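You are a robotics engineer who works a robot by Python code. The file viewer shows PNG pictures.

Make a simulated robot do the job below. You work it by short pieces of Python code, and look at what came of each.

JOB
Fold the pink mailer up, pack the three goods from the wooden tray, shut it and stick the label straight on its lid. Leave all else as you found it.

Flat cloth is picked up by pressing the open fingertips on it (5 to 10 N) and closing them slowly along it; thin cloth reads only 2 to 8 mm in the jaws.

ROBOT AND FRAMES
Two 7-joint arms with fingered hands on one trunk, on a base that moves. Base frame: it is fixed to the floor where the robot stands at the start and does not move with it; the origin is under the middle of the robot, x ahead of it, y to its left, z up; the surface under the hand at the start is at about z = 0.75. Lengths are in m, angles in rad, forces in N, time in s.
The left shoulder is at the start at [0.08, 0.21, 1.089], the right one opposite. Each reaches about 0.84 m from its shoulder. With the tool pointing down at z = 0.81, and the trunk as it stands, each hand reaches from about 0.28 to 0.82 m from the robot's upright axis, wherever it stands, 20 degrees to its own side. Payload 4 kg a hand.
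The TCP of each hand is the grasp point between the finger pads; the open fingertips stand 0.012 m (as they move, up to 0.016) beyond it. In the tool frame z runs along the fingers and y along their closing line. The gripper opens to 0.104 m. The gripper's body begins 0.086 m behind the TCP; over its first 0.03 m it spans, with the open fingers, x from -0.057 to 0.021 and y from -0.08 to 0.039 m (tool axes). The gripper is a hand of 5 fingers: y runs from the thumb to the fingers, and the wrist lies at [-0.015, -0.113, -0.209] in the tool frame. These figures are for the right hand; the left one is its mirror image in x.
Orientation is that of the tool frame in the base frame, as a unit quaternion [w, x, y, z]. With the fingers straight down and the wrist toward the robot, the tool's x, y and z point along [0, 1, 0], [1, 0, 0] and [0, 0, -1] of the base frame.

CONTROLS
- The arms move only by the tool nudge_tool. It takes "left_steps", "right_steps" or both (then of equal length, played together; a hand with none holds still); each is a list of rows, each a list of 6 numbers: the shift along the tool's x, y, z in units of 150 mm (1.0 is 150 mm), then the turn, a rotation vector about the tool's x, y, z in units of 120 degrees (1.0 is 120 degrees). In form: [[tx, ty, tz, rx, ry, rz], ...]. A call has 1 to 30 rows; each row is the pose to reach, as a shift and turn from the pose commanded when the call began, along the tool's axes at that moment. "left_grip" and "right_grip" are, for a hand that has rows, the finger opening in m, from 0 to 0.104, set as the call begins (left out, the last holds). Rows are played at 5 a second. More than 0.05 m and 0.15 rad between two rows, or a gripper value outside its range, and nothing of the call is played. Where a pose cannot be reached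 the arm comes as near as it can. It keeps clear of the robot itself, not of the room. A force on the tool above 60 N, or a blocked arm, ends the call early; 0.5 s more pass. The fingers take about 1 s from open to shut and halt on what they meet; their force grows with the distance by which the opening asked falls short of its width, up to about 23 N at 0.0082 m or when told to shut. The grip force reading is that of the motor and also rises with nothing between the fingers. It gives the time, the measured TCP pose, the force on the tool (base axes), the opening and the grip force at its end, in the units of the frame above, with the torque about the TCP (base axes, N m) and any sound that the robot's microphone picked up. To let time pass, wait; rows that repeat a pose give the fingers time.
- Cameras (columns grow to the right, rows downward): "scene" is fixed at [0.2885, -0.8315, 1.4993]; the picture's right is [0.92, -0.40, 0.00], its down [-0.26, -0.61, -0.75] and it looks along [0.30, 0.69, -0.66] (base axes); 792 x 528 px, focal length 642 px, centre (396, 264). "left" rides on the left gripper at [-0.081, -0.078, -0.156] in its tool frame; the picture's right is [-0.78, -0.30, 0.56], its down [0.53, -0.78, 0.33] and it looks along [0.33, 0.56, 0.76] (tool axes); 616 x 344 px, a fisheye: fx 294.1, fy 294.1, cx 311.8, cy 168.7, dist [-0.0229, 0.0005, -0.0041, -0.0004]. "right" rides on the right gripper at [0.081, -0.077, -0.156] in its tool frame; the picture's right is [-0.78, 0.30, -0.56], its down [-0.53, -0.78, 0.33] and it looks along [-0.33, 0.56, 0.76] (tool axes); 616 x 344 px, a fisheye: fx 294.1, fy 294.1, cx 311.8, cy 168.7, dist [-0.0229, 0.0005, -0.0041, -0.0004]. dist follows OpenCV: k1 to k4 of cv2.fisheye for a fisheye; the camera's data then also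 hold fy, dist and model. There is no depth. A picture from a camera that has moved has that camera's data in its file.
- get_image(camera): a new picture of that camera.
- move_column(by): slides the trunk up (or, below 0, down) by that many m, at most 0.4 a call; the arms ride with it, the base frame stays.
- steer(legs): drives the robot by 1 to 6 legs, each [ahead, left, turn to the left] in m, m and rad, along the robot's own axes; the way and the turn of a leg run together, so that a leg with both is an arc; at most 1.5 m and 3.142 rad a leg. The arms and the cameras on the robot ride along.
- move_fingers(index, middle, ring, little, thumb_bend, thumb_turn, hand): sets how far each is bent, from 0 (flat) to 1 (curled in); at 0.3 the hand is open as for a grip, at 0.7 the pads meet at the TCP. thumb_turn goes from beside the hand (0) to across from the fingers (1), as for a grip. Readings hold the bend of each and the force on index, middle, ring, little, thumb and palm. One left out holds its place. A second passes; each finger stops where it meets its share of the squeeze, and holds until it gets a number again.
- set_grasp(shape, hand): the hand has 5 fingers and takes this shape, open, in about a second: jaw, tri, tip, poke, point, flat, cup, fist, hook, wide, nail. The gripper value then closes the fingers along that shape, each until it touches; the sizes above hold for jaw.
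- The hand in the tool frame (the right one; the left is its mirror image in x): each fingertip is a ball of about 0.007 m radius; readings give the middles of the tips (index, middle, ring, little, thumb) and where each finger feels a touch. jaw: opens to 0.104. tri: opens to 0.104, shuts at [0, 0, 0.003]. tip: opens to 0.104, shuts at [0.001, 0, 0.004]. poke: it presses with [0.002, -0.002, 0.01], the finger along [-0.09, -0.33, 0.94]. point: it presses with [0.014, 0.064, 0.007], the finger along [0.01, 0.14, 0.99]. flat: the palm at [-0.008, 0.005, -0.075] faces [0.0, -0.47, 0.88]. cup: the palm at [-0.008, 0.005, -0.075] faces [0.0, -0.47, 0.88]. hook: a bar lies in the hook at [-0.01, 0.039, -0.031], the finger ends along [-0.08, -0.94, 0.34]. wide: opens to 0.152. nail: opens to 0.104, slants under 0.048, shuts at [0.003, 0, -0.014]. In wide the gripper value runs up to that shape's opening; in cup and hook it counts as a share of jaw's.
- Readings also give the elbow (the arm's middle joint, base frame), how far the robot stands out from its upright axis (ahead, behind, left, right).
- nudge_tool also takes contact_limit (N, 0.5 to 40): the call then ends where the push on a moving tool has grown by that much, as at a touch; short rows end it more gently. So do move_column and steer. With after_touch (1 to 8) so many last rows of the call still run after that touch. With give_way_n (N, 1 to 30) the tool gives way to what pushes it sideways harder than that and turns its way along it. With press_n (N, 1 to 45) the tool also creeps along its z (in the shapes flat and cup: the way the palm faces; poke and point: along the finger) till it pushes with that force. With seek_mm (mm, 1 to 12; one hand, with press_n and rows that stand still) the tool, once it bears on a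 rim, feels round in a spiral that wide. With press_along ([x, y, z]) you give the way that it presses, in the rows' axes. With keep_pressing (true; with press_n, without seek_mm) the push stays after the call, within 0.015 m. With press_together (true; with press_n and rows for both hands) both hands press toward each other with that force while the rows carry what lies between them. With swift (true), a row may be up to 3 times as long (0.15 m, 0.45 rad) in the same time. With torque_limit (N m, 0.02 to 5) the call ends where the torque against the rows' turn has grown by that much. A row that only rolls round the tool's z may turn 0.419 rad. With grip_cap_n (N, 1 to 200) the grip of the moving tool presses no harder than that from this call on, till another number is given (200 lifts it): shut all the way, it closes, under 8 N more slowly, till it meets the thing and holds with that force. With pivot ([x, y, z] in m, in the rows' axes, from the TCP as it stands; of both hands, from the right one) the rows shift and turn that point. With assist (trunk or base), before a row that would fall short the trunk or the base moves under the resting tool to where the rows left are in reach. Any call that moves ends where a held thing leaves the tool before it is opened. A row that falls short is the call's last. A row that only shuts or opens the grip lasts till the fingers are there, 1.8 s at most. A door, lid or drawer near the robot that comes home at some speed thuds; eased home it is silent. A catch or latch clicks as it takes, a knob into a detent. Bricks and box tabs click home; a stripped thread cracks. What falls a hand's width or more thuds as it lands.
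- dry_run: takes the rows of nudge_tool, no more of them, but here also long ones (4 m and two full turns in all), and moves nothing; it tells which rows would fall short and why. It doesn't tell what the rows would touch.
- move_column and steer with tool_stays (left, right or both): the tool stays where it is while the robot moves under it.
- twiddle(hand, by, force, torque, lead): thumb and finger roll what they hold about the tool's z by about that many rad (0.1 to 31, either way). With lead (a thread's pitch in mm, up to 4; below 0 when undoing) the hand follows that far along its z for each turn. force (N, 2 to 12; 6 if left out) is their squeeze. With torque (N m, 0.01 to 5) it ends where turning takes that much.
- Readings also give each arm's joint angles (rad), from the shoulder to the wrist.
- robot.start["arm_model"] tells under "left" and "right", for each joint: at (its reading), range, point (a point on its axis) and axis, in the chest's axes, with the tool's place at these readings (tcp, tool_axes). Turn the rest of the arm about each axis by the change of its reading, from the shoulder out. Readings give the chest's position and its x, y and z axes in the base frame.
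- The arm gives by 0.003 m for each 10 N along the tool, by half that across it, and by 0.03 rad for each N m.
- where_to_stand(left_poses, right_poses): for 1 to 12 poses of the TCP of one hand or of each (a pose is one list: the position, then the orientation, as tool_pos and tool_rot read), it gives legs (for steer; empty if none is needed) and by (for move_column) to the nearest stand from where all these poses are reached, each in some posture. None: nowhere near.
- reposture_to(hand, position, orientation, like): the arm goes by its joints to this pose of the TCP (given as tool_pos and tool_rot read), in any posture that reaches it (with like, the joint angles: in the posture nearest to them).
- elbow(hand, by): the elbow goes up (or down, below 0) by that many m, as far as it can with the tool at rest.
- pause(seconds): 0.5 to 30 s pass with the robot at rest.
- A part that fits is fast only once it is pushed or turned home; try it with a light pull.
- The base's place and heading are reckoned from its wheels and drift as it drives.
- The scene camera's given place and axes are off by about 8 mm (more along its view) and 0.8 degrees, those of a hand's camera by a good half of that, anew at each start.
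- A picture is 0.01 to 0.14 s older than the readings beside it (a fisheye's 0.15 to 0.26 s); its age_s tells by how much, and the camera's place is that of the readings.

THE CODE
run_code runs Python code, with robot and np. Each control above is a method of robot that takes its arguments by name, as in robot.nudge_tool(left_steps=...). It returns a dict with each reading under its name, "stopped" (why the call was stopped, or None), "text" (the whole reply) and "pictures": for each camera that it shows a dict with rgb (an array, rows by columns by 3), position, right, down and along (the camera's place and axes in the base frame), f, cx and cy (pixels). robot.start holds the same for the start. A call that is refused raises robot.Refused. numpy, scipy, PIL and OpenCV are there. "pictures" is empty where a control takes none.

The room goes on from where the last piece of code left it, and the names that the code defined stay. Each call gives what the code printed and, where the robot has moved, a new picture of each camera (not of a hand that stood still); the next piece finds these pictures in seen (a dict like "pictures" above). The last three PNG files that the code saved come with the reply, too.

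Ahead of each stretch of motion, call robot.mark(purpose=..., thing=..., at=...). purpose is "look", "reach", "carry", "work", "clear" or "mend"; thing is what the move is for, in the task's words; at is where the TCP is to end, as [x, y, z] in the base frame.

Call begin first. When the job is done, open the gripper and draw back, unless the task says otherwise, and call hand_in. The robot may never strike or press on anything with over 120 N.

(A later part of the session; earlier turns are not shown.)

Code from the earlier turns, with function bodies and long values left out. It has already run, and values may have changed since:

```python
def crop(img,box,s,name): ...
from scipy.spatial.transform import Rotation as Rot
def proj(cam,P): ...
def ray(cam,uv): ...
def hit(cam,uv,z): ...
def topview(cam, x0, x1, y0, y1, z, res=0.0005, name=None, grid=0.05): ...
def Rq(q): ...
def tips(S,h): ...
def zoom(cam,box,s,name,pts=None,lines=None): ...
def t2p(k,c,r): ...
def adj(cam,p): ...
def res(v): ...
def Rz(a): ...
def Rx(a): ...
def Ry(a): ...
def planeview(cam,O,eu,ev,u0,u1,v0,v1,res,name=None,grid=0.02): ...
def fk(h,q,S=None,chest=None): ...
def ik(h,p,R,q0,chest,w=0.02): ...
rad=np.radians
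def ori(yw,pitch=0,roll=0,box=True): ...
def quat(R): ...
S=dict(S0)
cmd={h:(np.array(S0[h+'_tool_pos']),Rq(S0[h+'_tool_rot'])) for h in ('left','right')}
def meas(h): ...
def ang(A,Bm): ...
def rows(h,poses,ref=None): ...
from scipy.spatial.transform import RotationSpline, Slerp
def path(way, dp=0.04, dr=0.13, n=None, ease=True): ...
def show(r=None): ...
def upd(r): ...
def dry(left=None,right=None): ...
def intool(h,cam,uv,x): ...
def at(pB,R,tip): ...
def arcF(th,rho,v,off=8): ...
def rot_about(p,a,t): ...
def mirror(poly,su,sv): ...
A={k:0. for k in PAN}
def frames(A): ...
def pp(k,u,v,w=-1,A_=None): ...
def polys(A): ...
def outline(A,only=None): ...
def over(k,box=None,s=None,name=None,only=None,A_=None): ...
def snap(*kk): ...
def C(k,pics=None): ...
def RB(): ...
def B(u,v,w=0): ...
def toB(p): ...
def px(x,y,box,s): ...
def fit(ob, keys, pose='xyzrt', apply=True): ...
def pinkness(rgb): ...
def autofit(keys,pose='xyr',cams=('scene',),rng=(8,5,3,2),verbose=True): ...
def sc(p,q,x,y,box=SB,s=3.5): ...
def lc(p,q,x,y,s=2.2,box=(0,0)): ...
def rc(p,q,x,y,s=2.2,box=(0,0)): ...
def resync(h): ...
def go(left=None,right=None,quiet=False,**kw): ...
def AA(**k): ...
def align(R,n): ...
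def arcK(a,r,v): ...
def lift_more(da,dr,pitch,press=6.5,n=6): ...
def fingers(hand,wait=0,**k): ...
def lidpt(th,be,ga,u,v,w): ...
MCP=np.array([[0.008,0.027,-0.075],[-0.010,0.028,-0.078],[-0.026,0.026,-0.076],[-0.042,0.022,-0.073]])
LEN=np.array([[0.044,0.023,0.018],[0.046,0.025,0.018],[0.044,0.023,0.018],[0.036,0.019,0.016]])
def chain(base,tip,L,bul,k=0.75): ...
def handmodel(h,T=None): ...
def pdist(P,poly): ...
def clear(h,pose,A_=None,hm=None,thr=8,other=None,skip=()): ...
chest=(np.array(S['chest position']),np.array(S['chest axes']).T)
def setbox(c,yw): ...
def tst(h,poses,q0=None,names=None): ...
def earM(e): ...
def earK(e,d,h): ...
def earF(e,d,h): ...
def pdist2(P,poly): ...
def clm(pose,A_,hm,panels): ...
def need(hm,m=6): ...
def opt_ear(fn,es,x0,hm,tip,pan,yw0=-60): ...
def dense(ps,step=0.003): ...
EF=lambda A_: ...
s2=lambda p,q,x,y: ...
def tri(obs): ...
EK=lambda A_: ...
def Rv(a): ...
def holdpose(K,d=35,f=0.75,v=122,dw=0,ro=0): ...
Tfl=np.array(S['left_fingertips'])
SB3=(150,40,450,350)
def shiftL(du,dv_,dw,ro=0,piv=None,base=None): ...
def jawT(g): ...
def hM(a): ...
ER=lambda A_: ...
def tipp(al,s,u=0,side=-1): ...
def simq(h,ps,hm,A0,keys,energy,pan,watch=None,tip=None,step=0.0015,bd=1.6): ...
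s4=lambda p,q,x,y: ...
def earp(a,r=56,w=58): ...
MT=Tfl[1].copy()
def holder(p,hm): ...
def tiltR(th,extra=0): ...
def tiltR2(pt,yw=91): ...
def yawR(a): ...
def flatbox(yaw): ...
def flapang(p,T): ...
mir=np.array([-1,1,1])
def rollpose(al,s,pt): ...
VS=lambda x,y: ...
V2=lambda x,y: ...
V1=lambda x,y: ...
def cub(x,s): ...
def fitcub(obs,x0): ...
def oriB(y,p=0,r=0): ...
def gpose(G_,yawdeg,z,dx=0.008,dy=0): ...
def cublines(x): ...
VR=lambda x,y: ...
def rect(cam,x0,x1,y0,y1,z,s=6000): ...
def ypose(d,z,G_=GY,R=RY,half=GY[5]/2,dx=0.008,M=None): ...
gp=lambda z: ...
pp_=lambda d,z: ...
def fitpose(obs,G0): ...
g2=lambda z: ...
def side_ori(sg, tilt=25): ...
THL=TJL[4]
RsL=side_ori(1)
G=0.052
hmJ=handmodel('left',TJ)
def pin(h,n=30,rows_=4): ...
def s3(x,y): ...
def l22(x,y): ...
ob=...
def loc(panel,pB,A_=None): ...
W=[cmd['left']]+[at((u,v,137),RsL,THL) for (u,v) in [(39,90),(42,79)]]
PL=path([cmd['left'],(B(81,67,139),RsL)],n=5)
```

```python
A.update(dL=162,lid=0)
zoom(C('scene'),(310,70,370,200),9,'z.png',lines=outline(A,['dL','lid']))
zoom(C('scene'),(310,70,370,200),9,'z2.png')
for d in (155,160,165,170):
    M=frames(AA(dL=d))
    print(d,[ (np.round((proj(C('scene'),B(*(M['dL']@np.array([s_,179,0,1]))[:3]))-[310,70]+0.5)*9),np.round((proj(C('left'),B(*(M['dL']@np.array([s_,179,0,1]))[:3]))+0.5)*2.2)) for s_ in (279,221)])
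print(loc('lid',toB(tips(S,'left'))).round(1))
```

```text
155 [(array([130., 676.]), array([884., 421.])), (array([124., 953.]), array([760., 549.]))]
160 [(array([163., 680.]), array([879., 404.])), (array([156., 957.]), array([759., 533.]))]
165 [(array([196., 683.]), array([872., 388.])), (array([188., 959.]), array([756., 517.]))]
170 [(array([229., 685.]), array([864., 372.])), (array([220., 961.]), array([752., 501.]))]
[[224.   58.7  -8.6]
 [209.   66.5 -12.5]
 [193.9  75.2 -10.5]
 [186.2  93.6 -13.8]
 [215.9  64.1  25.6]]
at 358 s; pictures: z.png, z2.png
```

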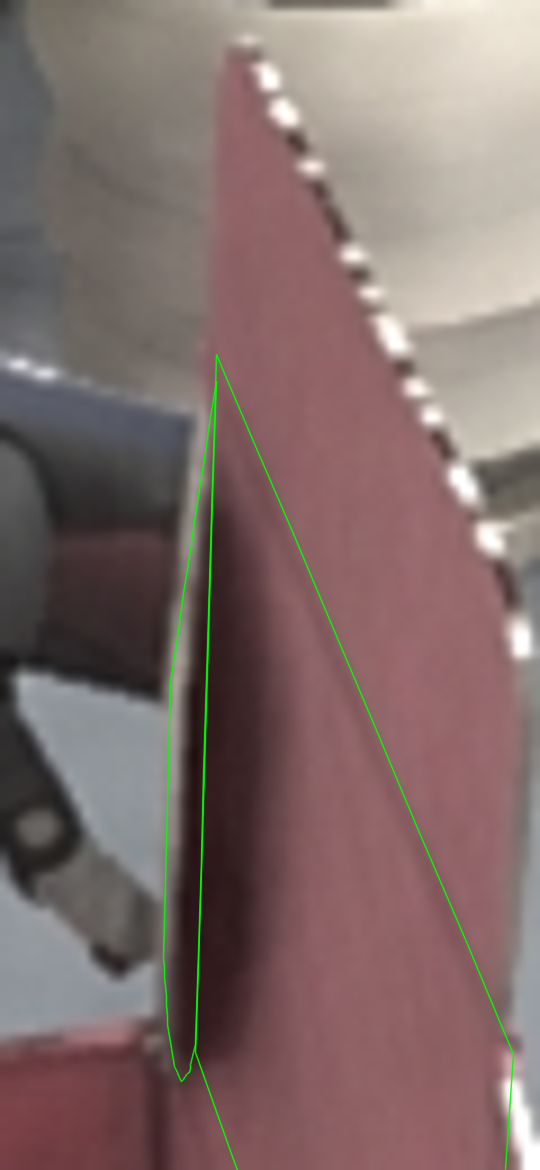

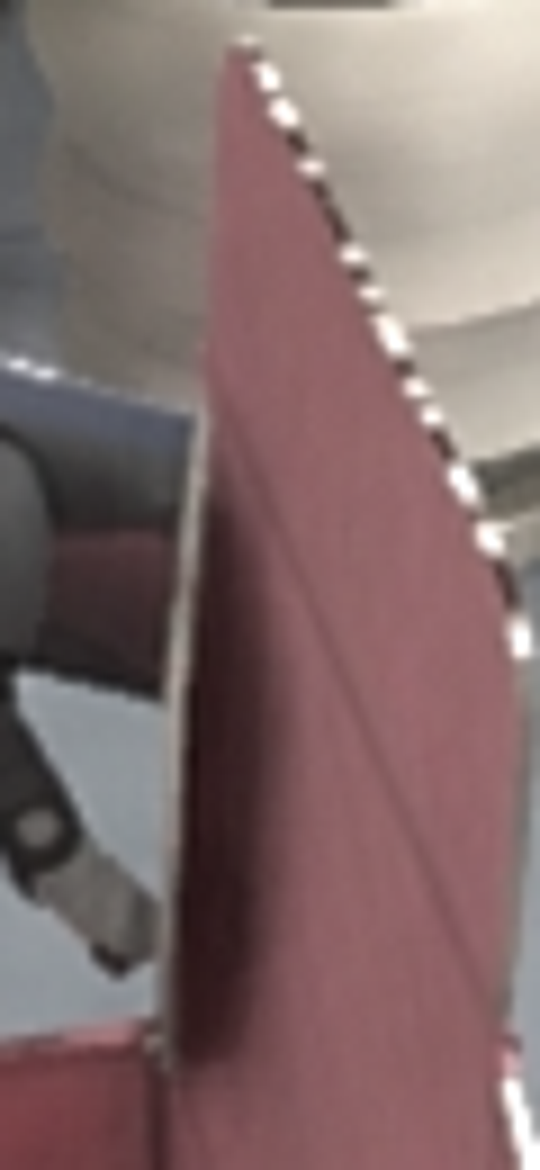

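```python
print(np.round(Tfl,4),MT,MCP,LEN)
hmF=handmodel('left',Tfl)
for n_,x,r_ in zip(*hmF):
    if n_[:3] in('mid','idx','rin'): print(n_,x.round(4),r_, 'depth along palm normal',round((x@np.array([0,-0.47,0.883])+r_)*1000,1),'along',round(x@np.array([0,0.883,0.47])*1000,1))
print(S['left_joint angles'],S['right_joint angles'])
print([ (j['range']) for j in robot.start['arm_model']['left']['joints']] if 'joints' in robot.start['arm_model']['left'] else robot.start['arm_model']['left'])
```

```text
[[-0.0123  0.0961 -0.0248]
 [ 0.0113  0.1062 -0.0196]
 [ 0.033   0.0981 -0.0237]
 [ 0.0544  0.0776 -0.0379]
 [-0.0413  0.0565 -0.0469]] [ 0.0113  0.1062 -0.0196] [[ 0.008  0.027 -0.075]
 [-0.01   0.028 -0.078]
 [-0.026  0.026 -0.076]
 [-0.042  0.022 -0.073]] [[0.044 0.023 0.018]
 [0.046 0.025 0.018]
 [0.044 0.023 0.018]
 [0.036 0.019 0.016]]
idx0 [-0.0086  0.0359 -0.0685] 0.008875 depth along palm normal -68.5 along -0.5
idx0 [-0.0091  0.0449 -0.062 ] 0.00875 depth along palm normal -67.1 along 10.5
idx0 [-0.0097  0.0538 -0.0555] 0.008625 depth along palm normal -65.7 along 21.4
idx0 [-0.0102  0.0628 -0.049 ] 0.0085 depth along palm normal -64.3 along 32.4
idx1 [-0.0105  0.0674 -0.0456] 0.00825 depth along palm normal -63.7 along 38.1
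idx1 [-0.0108  0.0721 -0.0422] 0.008 depth along palm normal -63.2 along 43.8
idx1 [-0.0111  0.0768 -0.0388] 0.00775 depth along palm normal -62.6 along 49.6
idx1 [-0.0114  0.0815 -0.0354] 0.0075 depth along palm normal -62.1 along 55.3
idx2 [-0.0116  0.0851 -0.0328] 0.007375 depth along palm normal -61.6 along 59.8
idx2 [-0.0118  0.0888 -0.0301] 0.0072499999999999995 depth along palm normal -61.1 along 64.2
idx2 [-0.0121  0.0924 -0.0275] 0.007125 depth along palm normal -60.6 along 68.7
idx2 [-0.0123  0.0961 -0.0248] 0.007 depth along palm normal -60.1 along 73.2
mid0 [ 0.0102  0.0381 -0.0705] 0.008875 depth along palm normal -71.2 along 0.5
mid0 [ 0.0103  0.0482 -0.0629] 0.00875 depth along palm normal -69.5 along 13.0
mid0 [ 0.0105  0.0583 -0.0554] 0.008625 depth along palm normal -67.7 along 25.5
mid0 [ 0.0107  0.0684 -0.0478] 0.0085 depth along palm normal -65.9 along 37.9
mid1 [ 0.0108  0.0739 -0.0437] 0.00825 depth along palm normal -65.1 along 44.7
mid1 [ 0.0109  0.0794 -0.0396] 0.008 depth along palm normal -64.3 along 51.5
mid1 [ 0.0109  0.0849 -0.0355] 0.00775 depth along palm normal -63.5 along 58.3
mid1 [ 0.011   0.0904 -0.0314] 0.0075 depth along palm normal -62.7 along 65.0
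mid2 [ 0.0111  0.0943 -0.0285] 0.007375 depth along palm normal -62.1 along 69.9
mid2 [ 0.0112  0.0983 -0.0255] 0.0072499999999999995 depth along palm normal -61.5 along 74.8
mid2 [ 0.0112  0.1022 -0.0226] 0.007125 depth along palm normal -60.8 along 79.7
mid2 [ 0.0113  0.1062 -0.0196] 0.007 depth along palm normal -60.2 along 84.6
ring0 [ 0.0269  0.0353 -0.0692] 0.008875 depth along palm normal -68.9 along -1.3
ring0 [ 0.0278  0.0447 -0.0625] 0.00875 depth along palm normal -67.4 along 10.1
ring0 [ 0.0287  0.054  -0.0557] 0.008625 depth along palm normal -65.9 along 21.5
ring0 [ 0.0296  0.0633 -0.0489] 0.0085 depth along palm normal -64.5 along 32.9
ring1 [ 0.0301  0.0682 -0.0454] 0.00825 depth along palm normal -63.9 along 38.9
ring1 [ 0.0306  0.0731 -0.0419] 0.008 depth along palm normal -63.3 along 44.9
ring1 [ 0.031   0.078  -0.0383] 0.00775 depth along palm normal -62.7 along 50.8
ring1 [ 0.0315  0.0828 -0.0348] 0.0075 depth along palm normal -62.1 along 56.8
ring2 [ 0.0319  0.0866 -0.032 ] 0.007375 depth along palm normal -61.6 along 61.5
ring2 [ 0.0323  0.0905 -0.0292] 0.0072499999999999995 depth along palm normal -61.1 along 66.1
ring2 [ 0.0326  0.0943 -0.0265] 0.007125 depth along palm normal -60.6 along 70.8
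ring2 [ 0.033   0.0981 -0.0237] 0.007 depth along palm normal -60.0 along 75.5
[0.073, 0.408, -0.026, 1.192, 1.182, -1.105, -0.065] [0.672, 0.506, -1.105, 1.199, 1.323, -1.141, -1.365]
{'at': [0.33964, 0.72082, 0.03927, 1.8394, 0.21276, -1.94133, -0.23667], 'range': [[-1.8675, 1.8675], [-1.15192, 2.16421], [-2.56563, 2.56563], [0.03491, 2.56563], [-2.86234, 2.86234], [-2.00713, 2.00713], [-3.00197, 3.00197]], 'point': [[0.0773, 0.2092, 0.0704], [0.0775, 0.2092, 0.0004], [0.1336, 0.2291, -0.067], [0.2508, 0.2696, -0.2377], [0.2834, 0.2848, -0.1464], [0.3859, 0.3292, 0.0242], [0.4283, 0.3292, -0.0315]], 'axis': [[-0.0023, -0.0007, 1.0], [0.3331, -0.9429, 0.0001], [-0.6241, -0.2204, 0.7496], [0.3607, -0.9323, 0.0261], [-0.5028, -0.2179, -0.8365], [0.1867, -0.9722, 0.1411], [-0.6047, -0.0005, 0.7964]], 'slides': [False, False, False, False, False, False, False], 'tcp': [0.5002, 0.3144, -0.1846], 'tool_axes': [[0.0, 1.0, 0.0007], [1.0, 0.0, 0.0037], [0.0037, 0.0007, -1.0]]}
at 358 s; pictures: none, as the robot has not moved
```

```python
CPF=np.array([0.011,0.0849,-0.0355])+0.0088*np.array([0,-np.sin(rad(35)),np.cos(rad(35))])
def Rv(a): return Rot.from_rotvec(-rad(a)*RB()[:,1]).as_matrix()   # positive: fingers (toward +u) tip up
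def ptB(panel,q,A_): return (frames(A_)[panel]@np.array(list(q)+[0]*(3-len(q))+[1.]))[:3]
hold=meas('right'); hmP=handmodel('right')
def tuckpose(b,yaw=-20,v=25,lid=-1,deep=0):
    A_=AA(tuck=b,lid=lid,dL=87); e=ptB('tuck',(378,v,-1),A_); psi=np.interp(b,[0,20,110],[0,2,15])
    return at(e-np.array([0,0,deep]),Rv(psi)@ori(yaw,35),CPF),A_
for yaw in (-15,-30):
    ps=[]
    for b in (0,20,45,70,90,110):
        p,A_=tuckpose(b,yaw); ps.append(p)
        print(yaw,b,ptB('tuck',(378,25,-1),A_).round(1),clear('left',p,A_,hmF,thr=4,other=(hmP,hold)),'|',clear('right',hold,A_,hmP,thr=25,skip=('base','F','oR','sR','iR')))
    tst('left',ps)
print(fk('right',np.array(S['right_joint angles']),chest=chest)[2].round(3))
```

```text
-15 0 [105.4  25.  296.8] idx2/tuck:-2 ring1/tuck:-1 lit2/tuck:0 mid1/tuck:0 idx1/tuck:2 ring2/tuck:3 | 
-15 20 [ 81.   25.  294.8] idx2/tuck:-2 ring1/tuck:-1 lit2/tuck:0 mid1/tuck:0 idx1/tuck:2 ring2/tuck:3 | 
-15 45 [ 53.9  25.  280.9] idx2/tuck:-2 ring1/tuck:-1 lit2/tuck:0 mid1/tuck:0 idx1/tuck:2 ring2/tuck:3 | 
-15 70 [ 35.2  25.  256.8] idx2/tuck:-2 ring1/tuck:-1 lit2/tuck:0 mid1/tuck:0 ring2/tuck:2 idx1/tuck:2 | 
-15 90 [ 28.7  25.  233.2] idx2/tuck:-2 ring1/tuck:-1 lit2/tuck:0 mid1/tuck:0 ring2/tuck:1 idx1/tuck:2 mid2/tuck:3 | 
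-15 110 [ 30.7  25.  208.8] idx2/tuck:-2 ring1/tuck:-1 lit2/tuck:-1 ring2/tuck:-1 mid1/tuck:0 mid2/tuck:0 idx1/tuck:2 | 
left 0 [ 0.534 -0.01   0.98 ] err 0.0000 0.000 [-0.23  0.21 -0.22  1.88 -0.04 -0.83  0.09] elb [0.12 0.2  0.92] wr [0.34 0.09 1.09]
left 1 [ 0.512 -0.007  0.977] err 0.0000 0.000 [-0.24  0.11 -0.23  1.95 -0.09 -0.77  0.1 ] elb [0.09 0.21 0.92] wr [0.32 0.09 1.08]
left 2 [ 0.49  -0.004  0.96 ] err 0.0000 0.000 [-0.25 -0.04 -0.24  1.97 -0.16 -0.59  0.12] elb [0.05 0.22 0.92] wr [0.29 0.09 1.05]
left 3 [ 0.476 -0.002  0.933] err 0.0000 0.000 [-0.22 -0.16 -0.26  1.93 -0.27 -0.37  0.18] elb [0.01 0.23 0.93] wr [0.27 0.1  1.01]
left 4 [ 0.474 -0.001  0.908] err 0.0000 0.000 [-0.12 -0.22 -0.34  1.84 -0.38 -0.18  0.25] elb [-0.    0.23  0.93] wr [0.27 0.1  0.97]
left 5 [ 0.479 -0.002  0.882] err 0.0000 0.000 [ 0.1  -0.24 -0.49  1.71 -0.4   0.    0.22] elb [-0.01  0.21  0.93] wr [0.27 0.1  0.93]
-30 0 [105.4  25.  296.8] ring1/tuck:-2 idx2/tuck:-1 mid1/tuck:0 | 
-30 20 [ 81.   25.  294.8] ring1/tuck:-2 idx2/tuck:-1 mid1/tuck:0 | 
-30 45 [ 53.9  25.  280.9] ring1/tuck:-2 idx2/tuck:-1 mid1/tuck:0 | 
-30 70 [ 35.2  25.  256.8] ring1/tuck:-2 idx2/tuck:-1 mid1/tuck:0 | 
-30 90 [ 28.7  25.  233.2] ring1/tuck:-2 idx2/tuck:-1 mid1/tuck:0 ring2/tuck:2 mid2/tuck:3 lit2/tuck:3 | 
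-30 110 [ 30.7  25.  208.8] ring1/tuck:-2 idx2/tuck:-2 ring2/tuck:-1 lit2/tuck:-1 mid1/tuck:0 mid2/tuck:0 | 
left 0 [0.538 0.003 0.98 ] err 0.0000 0.000 [-0.03  0.26 -0.21  1.82  0.56 -0.91 -0.45] elb [0.14 0.21 0.92] wr [0.38 0.15 1.09]
left 1 [0.516 0.006 0.977] err 0.0000 0.000 [-0.02  0.16 -0.21  1.9   0.57 -0.86 -0.5 ] elb [0.11 0.21 0.92] wr [0.35 0.15 1.08]
left 2 [0.494 0.009 0.96 ] err 0.0000 0.000 [-0.02  0.01 -0.21  1.94  0.64 -0.74 -0.66] elb [0.06 0.21 0.92] wr [0.33 0.15 1.05]
left 3 [0.48  0.011 0.933] err 0.0000 0.000 [-0.03 -0.11 -0.18  1.9   0.83 -0.59 -0.92] elb [0.03 0.21 0.92] wr [0.31 0.16 1.01]
left 4 [0.478 0.011 0.908] err 0.0000 0.000 [-0.05 -0.16 -0.16  1.83  1.07 -0.49 -1.21] elb [0.01 0.22 0.93] wr [0.3  0.16 0.97]
left 5 [0.483 0.01  0.882] err 0.0000 0.000 [-0.04 -0.17 -0.16  1.71  1.4  -0.44 -1.58] elb [0.01 0.22 0.93] wr [0.3  0.16 0.94]
[[ 0.077 -0.21   1.289]
 [ 0.077 -0.211  1.219]
 [ 0.112 -0.238  1.141]
 [ 0.174 -0.31   0.953]
 [ 0.264 -0.271  0.96 ]
 [ 0.456 -0.207  0.937]
 [ 0.464 -0.153  0.893]]
at 358 s; pictures: none, as the robot has not moved
```

```python
CPF=np.array([0.011,0.0822,-0.0376])+0.0095*np.array([0,-np.sin(rad(35)),np.cos(rad(35))])
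YW=-32
p0,_=tuckpose(0,YW); pre=(p0[0]+RB()@np.array([-0.045,0.015,0.04]),p0[1])
print(toB(pre[0]))
W=[cmd['left']]+[at((u,v,137),RsL,THL) for (u,v) in [(44,72),(39,100),(39,128)]]
P1=path(W,dp=0.018)[:-1]
W2=[P1[-1],at((38,150,142),RsL,THL),(B(25,185,215),Rot.from_matrix(np.array([RsL,pre[1]]))[0].as_matrix()),pre]
sl=Slerp([0,1],Rot.from_matrix(np.array([RsL,pre[1]])))
W2[2]=(B(30,185,225),sl(0.4).as_matrix())
PL=path(W+W2[1:],dp=0.03)
Aq=AA(dL=87,lid=-1)
for q in PL: print(toB(q[0]).round(0),clear('left',q,Aq,hmJ,thr=12,other=(hmP,hold)),holder(q,hmJ))
dry(PL)
dry([pre,tuckpose(0,YW)[0]]+[tuckpose(b,YW)[0] for b in range(10,111,10)])
```

```text
[ 15.77402616  54.92472258 268.37404648]
[ 78.  76. 139.] th1/dL:-12 th0/dL:-8 idx0/dL:12 idx0/lid:12 179
[ 74. 101. 139.] th1/dL:-9 th2/dL:-8 idx2/lid:7 mid2/lid:9 ring2/lid:11 ring2/dL:11 155
[ 73. 131. 139.] th2/dL:3 idx2/lid:11 idx2/dL:11 130
[ 71. 157. 146.]  108
[ 63. 171. 165.]  94
[ 49. 180. 191.]  81
[ 36. 185. 216.]  74
[ 27. 184. 230.]  74
[ 21. 175. 241.]  85
[ 17. 158. 251.]  105
[ 15. 134. 260.]  133
[ 14. 103. 265.]  170
[ 15.  71. 268.]  206
[ 16.  55. 268.]  225
every row is in reach
left fingertips at the last pose, as now bent (base frame): [[0.506, 0.012, 1.024], [0.517, 0.024, 1.025], [0.526, 0.038, 1.026], [0.531, 0.054, 1.038], [0.494, 0.028, 1.013]]
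every row is in reach
left fingertips at the last pose, as now bent (base frame): [[0.493, -0.001, 0.888], [0.503, 0.011, 0.891], [0.512, 0.025, 0.894], [0.514, 0.041, 0.906], [0.485, 0.015, 0.874]]
at 358 s; pictures: scene
```

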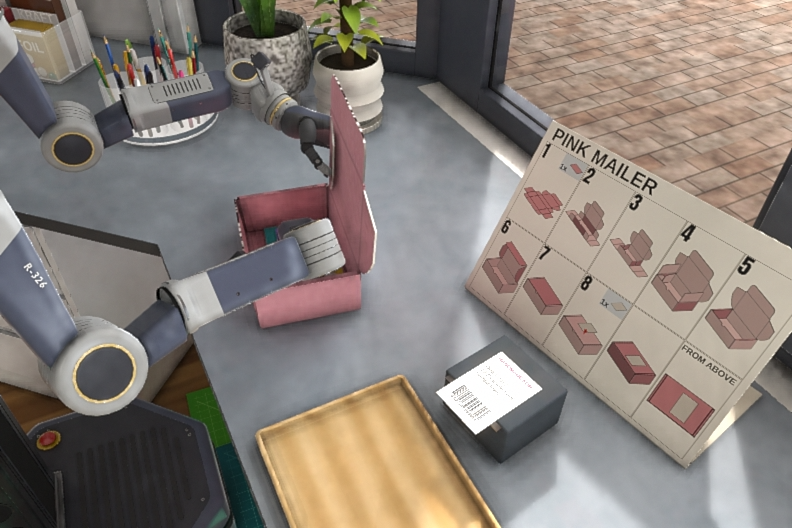

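```python
robot.mark(purpose='reach',thing='tuck flap of the mailer lid',at=[float(x) for x in pre[0]])
PL=path(W+W2[1:],dp=0.025)
go(left=PL,left_grip=G)
r=upd(robot.set_grasp(shape='flat',hand='left')); show(r)
snap('scene','left','right'); A.update(dL=87,lid=-1,tuck=0)
over('scene',SB3,3.5,'s3.png'); over('left',only=['lid','dL','tuck','K','oL']); over('right',only=['lid','dL','tuck','K','oL'])
```

```text
t 362.2 stopped: None
left B [ 19.3  55.1 270. ] xyz [0.5026 0.0229 1.0225] F [0.5, -0.2, -1.1] gap 0.0504 ff [0.0, 0.1, 0.1, 0.0, 0.0, 0.0] elb [0.1333, 0.2202, 0.928] err [0. 0. 0.] 0.008
right B [ -7.6 -17.4   9.7] xyz [ 0.4658 -0.0451  0.7622] F [1.7, 6.0, 29.0] gap 0.0 ff [29.4, 0.1, 0.0, 0.0, 0.0, 0.1] elb [0.1779, -0.309, 0.954] err [-1.   0.8  9.6] 0.016
  > right_still pressing with: 30
  > right_touch: [[0.0061, -0.0015, 0.0088], -, -, -, -]
  > left joints allow a turn about the tool's z of: [3.84, -4.363]
  > stops so far: 1, the hardest at 63 N
t 363.1 stopped: None
left B [ 19.2  55.  270.4] xyz [0.5025 0.0228 1.0229] F [0.4, 1.2, -0.3] gap 0.0962 ff [0.0, 0.0, 0.0, 0.0, 0.0, 0.0] elb [0.1333, 0.2202, 0.928] err [-0.1 -0.1  0.4] 0.008
right B [ -7.6 -17.4   9.7] xyz [ 0.4658 -0.0451  0.7622] F [1.7, 7.1, 29.4] gap 0.0 ff [29.2, 0.1, 0.0, 0.1, 0.1, 0.0] elb [0.1779, -0.309, 0.954] err [-1.   0.8  9.6] 0.016
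  > right_still pressing with: 30
  > right_touch: [[0.0051, -0.0027, 0.0096], -, -, -, -]
  > stops so far: 1, the hardest at 63 N
at 363 s; pictures: scene, left, s3.png, o_left.png, o_right.png
```

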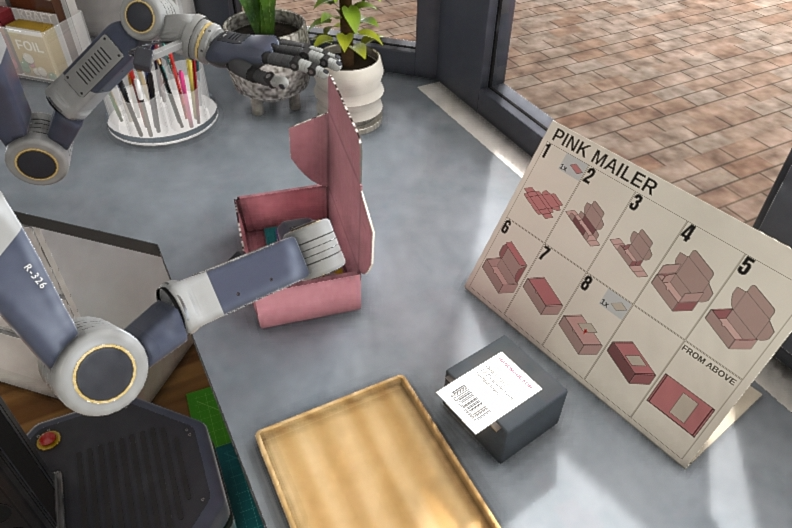

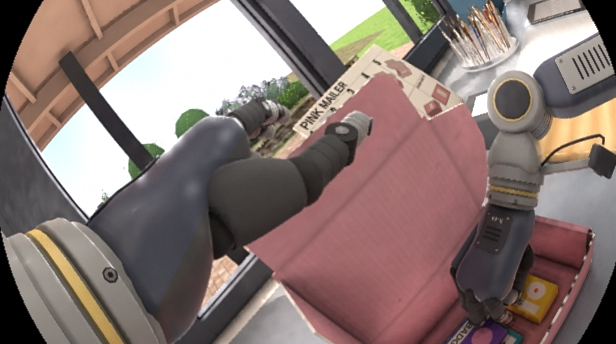

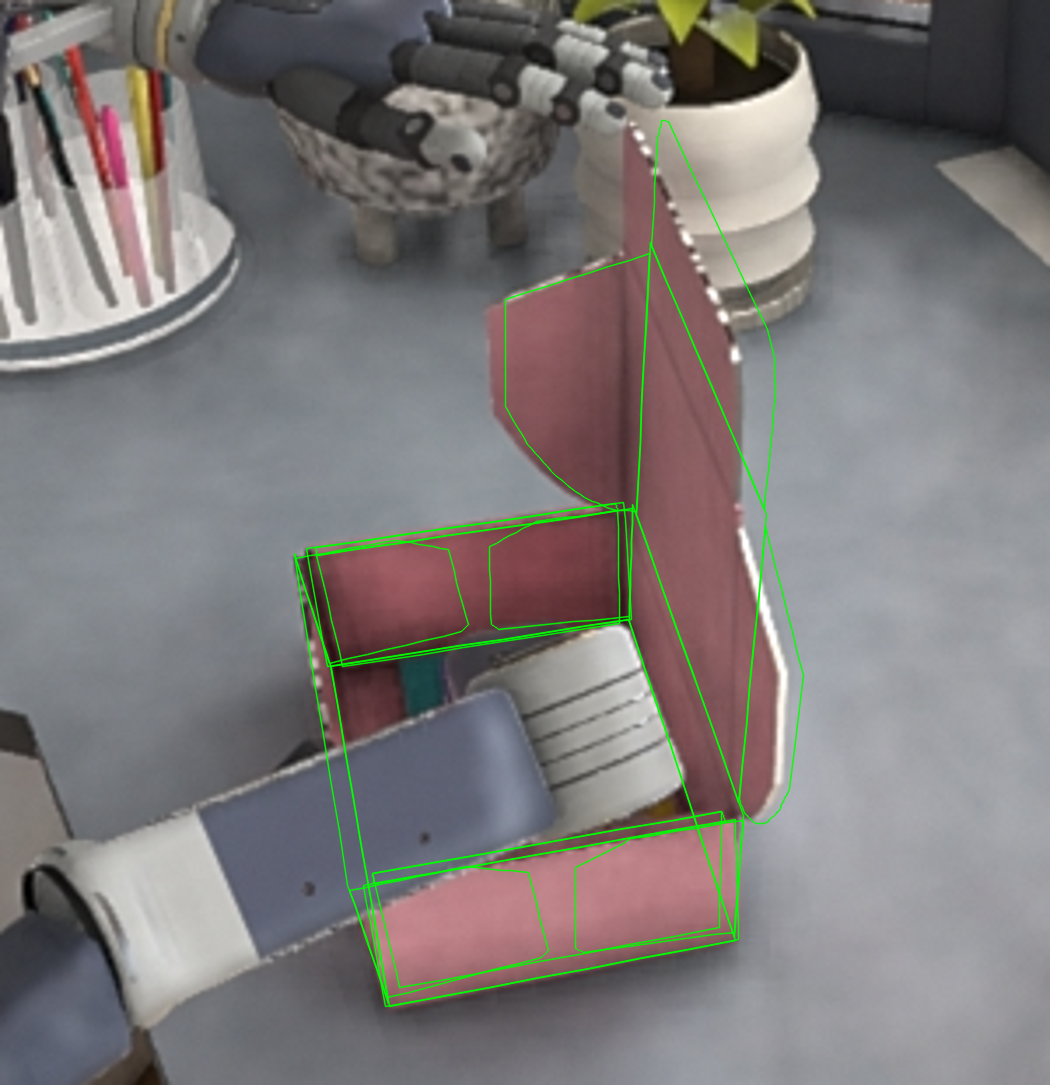

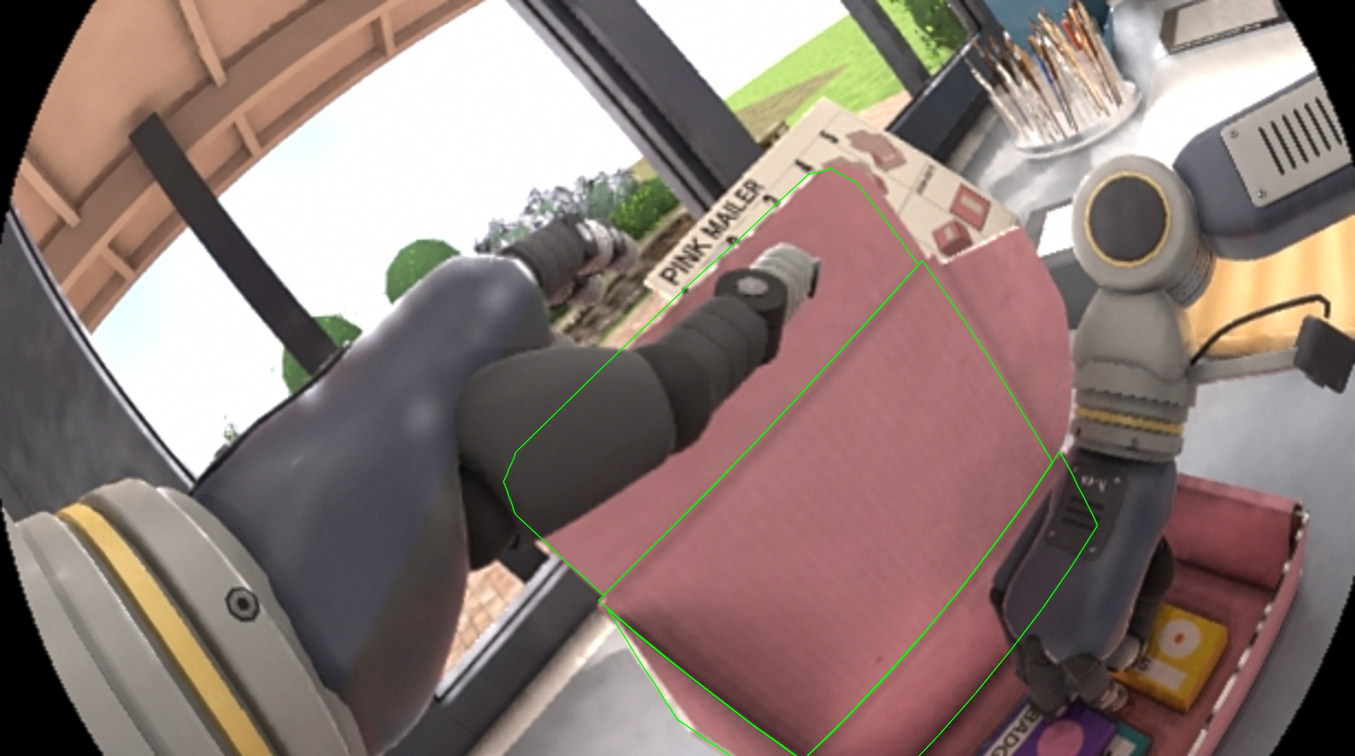

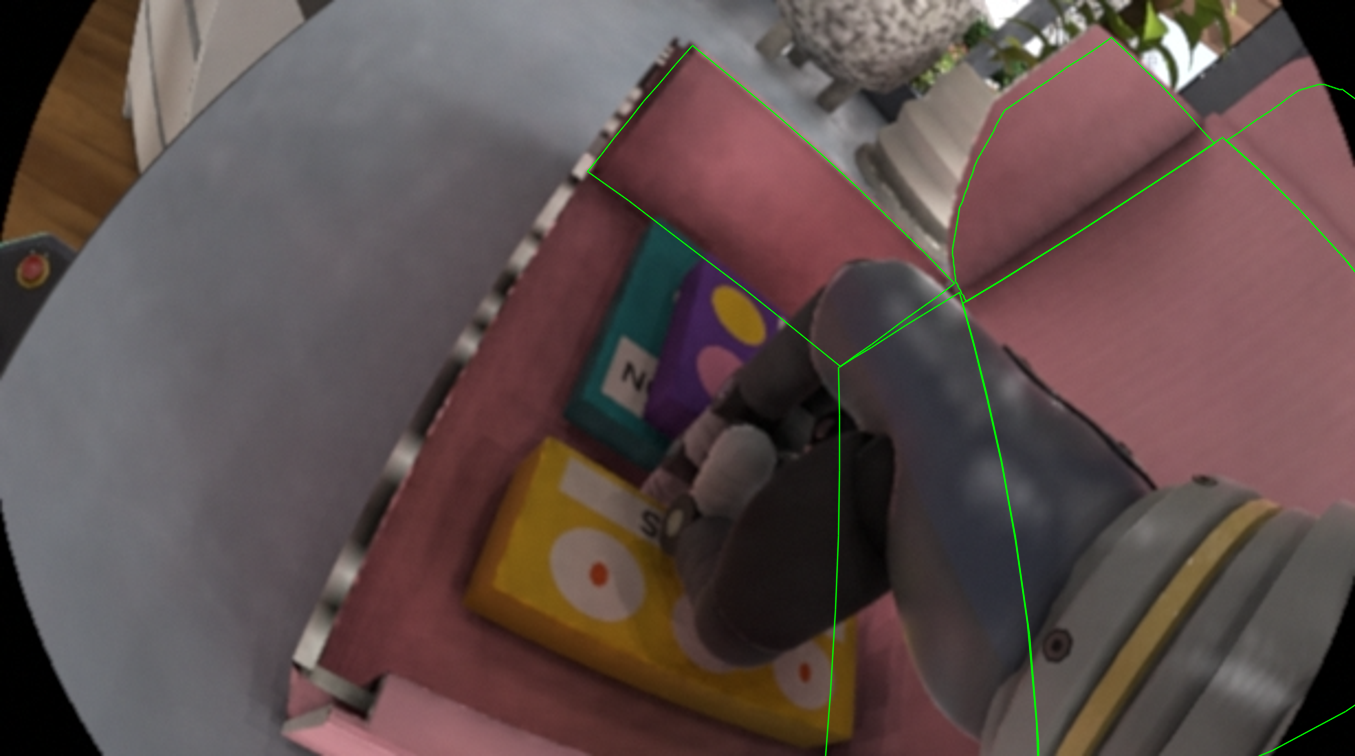

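```python
ob=[('scene','dL',(279,179),s3(487,311)),('scene','dL',(221,179),s3(493,413)),('scene','tuck',(378,90),s3(631,122)),('scene','tuck',(378,-90),s3(736,357)),
    ('right','dL',(279,179),l22(1100,27)),('right','dL',(221,179),l22(996,102)),('right','lid',(307.5,112),l22(1211,114))]
fit(ob,['lid','dL'],pose='')
print(ptB('tuck',(378,25,-1),A), S['left_fingertips'])
```

```text
c [ 0.4757 -0.029   0.7525] yaw -8.1 tilt [0. 0.] {'lid': np.float64(2.6), 'dL': np.float64(87.7)} res [0.7 1.3 0.9 7.4 1.9 3.7 2.4]
[ 91.46387924  25.         297.68265826] [[-0.0113, 0.092, -0.02], [0.0106, 0.1048, -0.0171], [0.0318, 0.095, -0.0212], [0.0537, 0.0721, -0.0314], [-0.0459, 0.0544, -0.0457]]
at 363 s; pictures: none, as the robot has not moved
```

```python
p0,_=tuckpose(0,YW,lid=2.6)
ab=(p0[0]+np.array([0,0,0.006]),p0[1])
mid=(p0[0]+RB()@np.array([-0.010,0.003,0.016]),p0[1])
robot.mark(purpose='reach',thing='tuck flap of the mailer lid',at=[float(x) for x in p0[0]])
go(left=path([cmd['left'],mid,ab],dp=0.018))
print(S['left_fingertips'])
p,R=meas('left'); print(toB(p+R@CPF))
print(clear('left',(p,R),A,handmodel('left'),thr=12))
snap('scene','left'); over('scene',(250,30,400,170),7,'s3.png')
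```

```text
t 364.6 stopped: None
left B [ 44.4  41.8 234.8] xyz [0.5255 0.0062 0.9873] F [-0.4, -0.7, -0.2] gap 0.0 ff [0.0, 0.0, 0.1, 0.3, 0.0, 0.1] elb [0.1341, 0.2182, 0.924] err [0. 0. 0.] 0.008
right B [ -7.6 -17.4   9.7] xyz [ 0.4658 -0.0451  0.7622] F [2.5, 7.8, 30.0] gap 0.0 ff [29.4, 0.1, 0.0, 0.0, 0.0, 0.1] elb [0.1779, -0.309, 0.954] err [-1.   0.8  9.6] 0.016
  > right_still pressing with: 30
  > right_touch: [[0.0064, -0.0019, 0.0094], -, -, -, -]
  > left joints allow a turn about the tool's z of: [3.665, -4.363]
  > stops so far: 1, the hardest at 63 N
[[-0.012, 0.0962, -0.025], [0.0112, 0.1061, -0.0202], [0.0329, 0.0973, -0.0242], [0.0538, 0.0721, -0.0319], [-0.0398, 0.0568, -0.0469]]
[ 88.72550841  27.02794782 303.45695765]
ring1/tuck:5 idx2/tuck:5 lit2/tuck:5 lit1/tuck:6 mid1/tuck:7 ring0/tuck:9 mid2/tuck:10 ring2/tuck:10 idx1/tuck:11
at 365 s; pictures: scene, left, s3.png
```

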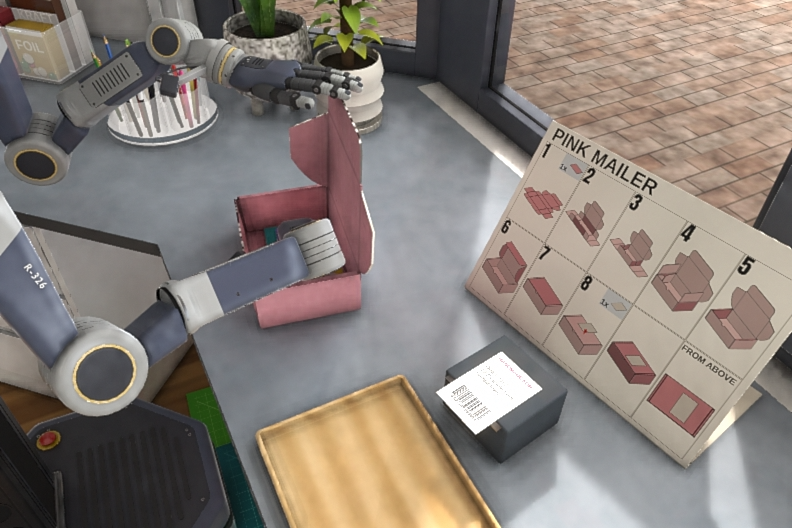

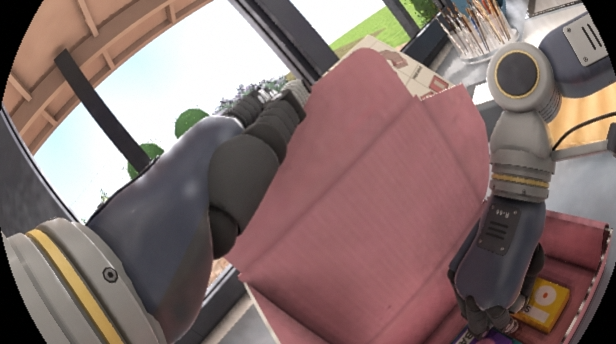

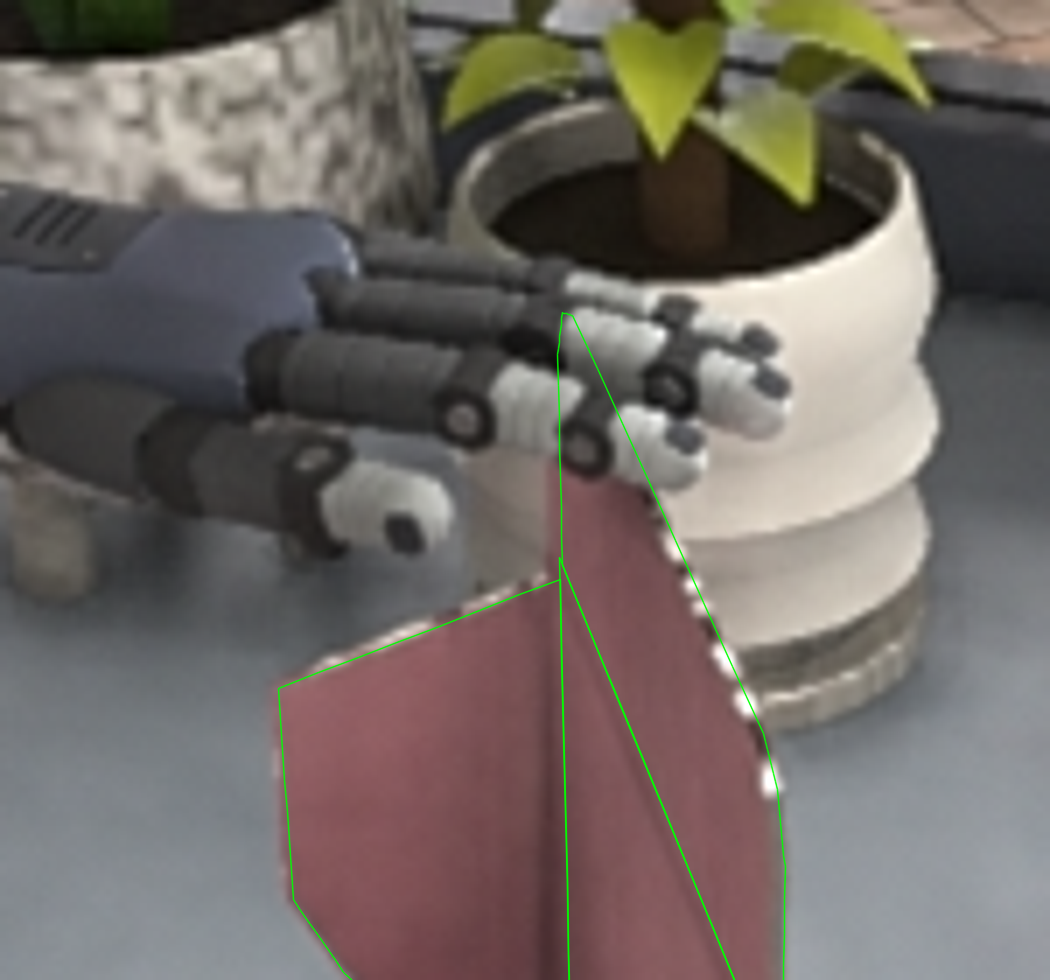

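```python
p,R=cmd['left']
PL=[(p+RB()@np.array([0.003*min(i,2)/2,0,-0.002*i]),R) for i in range(1,7)]
go(left=PL,contact_limit=3)
p,R=meas('left'); print(toB(p+R@CPF), S['left_fingertips'])
snap('scene','left'); over('scene',(250,30,400,170),7,'s3.png')
```

```text
t 366.3 stopped: stopped in row 6 (left hand): the force on the tool changed by as much as was asked; the commanded pose now lies on the row's line, as far along as the tool got
left B [ 49.   40.5 225.9] xyz [0.5299 0.0043 0.9784] F [0.3, 0.4, -0.8] gap 0.0 ff [0.3, 0.0, 0.0, 0.1, 0.1, 0.1] elb [0.1294, 0.2173, 0.9239] err [0. 0. 0.] 0.0
right B [ -7.6 -17.4   9.7] xyz [ 0.4658 -0.0451  0.7622] F [1.5, 6.7, 30.1] gap 0.0 ff [29.7, 0.1, 0.0, 0.1, 0.0, 0.1] elb [0.1779, -0.309, 0.954] err [-1.   0.8  9.6] 0.016
  > right_still pressing with: 30
  > right_touch: [[0.0062, -0.0023, 0.0098], -, -, -, -]
  > left joints allow a turn about the tool's z of: [3.665, -4.363]
  > stops so far: 1, the hardest at 63 N
  > stopped in row 6 (left hand): the force on the tool changed by as much as was asked; the commanded pose now lies on the row's line, as far along as the tool got
[ 92.70420062  25.52553531 294.91767626] [[-0.0122, 0.097, -0.0251], [0.0116, 0.1057, -0.0189], [0.0329, 0.0973, -0.0242], [0.0551, 0.0751, -0.0366], [-0.0398, 0.0568, -0.0469]]
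at 366 s; pictures: scene, left, s3.png
```

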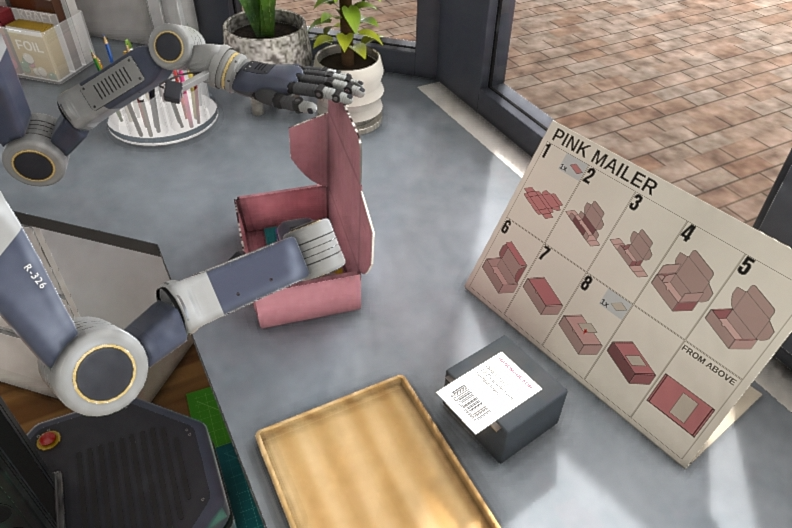

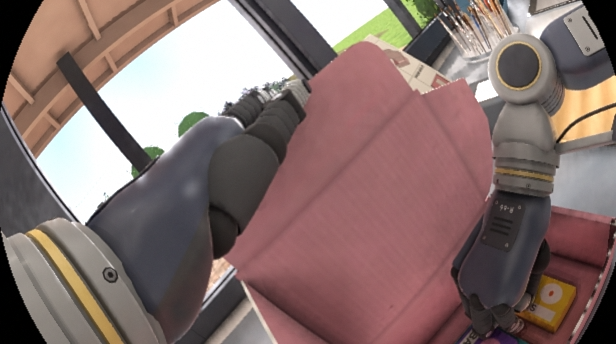

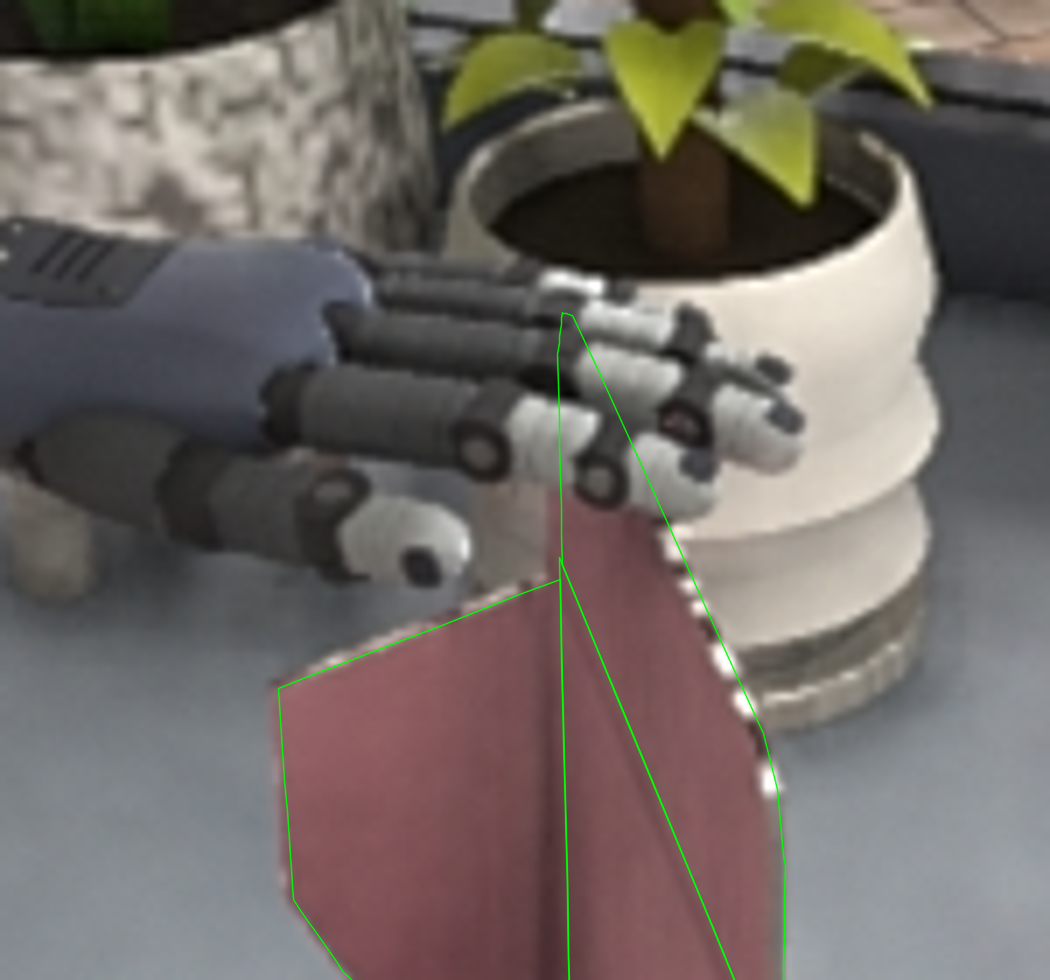

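```python
def tp(b,lid=2.6,k=0.55):
    F=np.interp(b,[0,3,10,28,45,70,90,110],[2,4.5,8,11,8.3,5,4,3.5])
    (p,R),_=tuckpose(b,YW,lid=lid,deep=2.8+k*F)
    return (p+RB()@np.array([0.001,0,0]),R)
PL=[tp(b) for b in (1,3,6,10,15,21,27)]
robot.mark(purpose='work',thing='tuck flap of the mailer lid',at=[float(x) for x in PL[-1][0]])
go(left=PL)
p,R=meas('left'); print(toB(p+R@CPF), S['left_fingertips'])
snap('scene','left'); over('scene',SB3,3.5,'s3.png',A_=AA(tuck=27));over('scene',(250,30,400,170),7,'s4.png',A_=AA(tuck=27))
```

```text
t 368.2 stopped: None
left B [ 17.5  40.6 219. ] xyz [0.4987 0.0088 0.9715] F [-0.7, -0.3, 9.8] gap 0.0 ff [4.7, 0.0, 0.1, 5.4, 0.0, 0.0] elb [0.0831, 0.216, 0.9202] err [-1.6  0.9  7.5] 0.011
right B [ -7.6 -17.7   9.7] xyz [ 0.4657 -0.0454  0.7622] F [3.1, 7.4, 29.2] gap 0.0 ff [28.6, 0.0, 0.0, 0.0, 0.0, 0.1] elb [0.1779, -0.309, 0.954] err [-1.1  0.5  9.6] 0.017
  > left_touch: [[-0.0118, 0.0911, -0.0263], -, -, [0.0525, 0.0582, -0.0493], -]
  > right_still pressing with: 30
  > right_touch: [[0.0057, -0.0023, 0.0095], -, -, -, -]
  > left joints allow a turn about the tool's z of: [5.061, -4.712]
  > stops so far: 1, the hardest at 63 N
[ 57.8037511   26.07820157 290.1447975 ] [[-0.0114, 0.0978, -0.0254], [0.0116, 0.1057, -0.0189], [0.0332, 0.0979, -0.0235], [0.0554, 0.0789, -0.0387], [-0.0398, 0.0568, -0.0469]]
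at 368 s; pictures: scene, left, s3.png, s4.png
```

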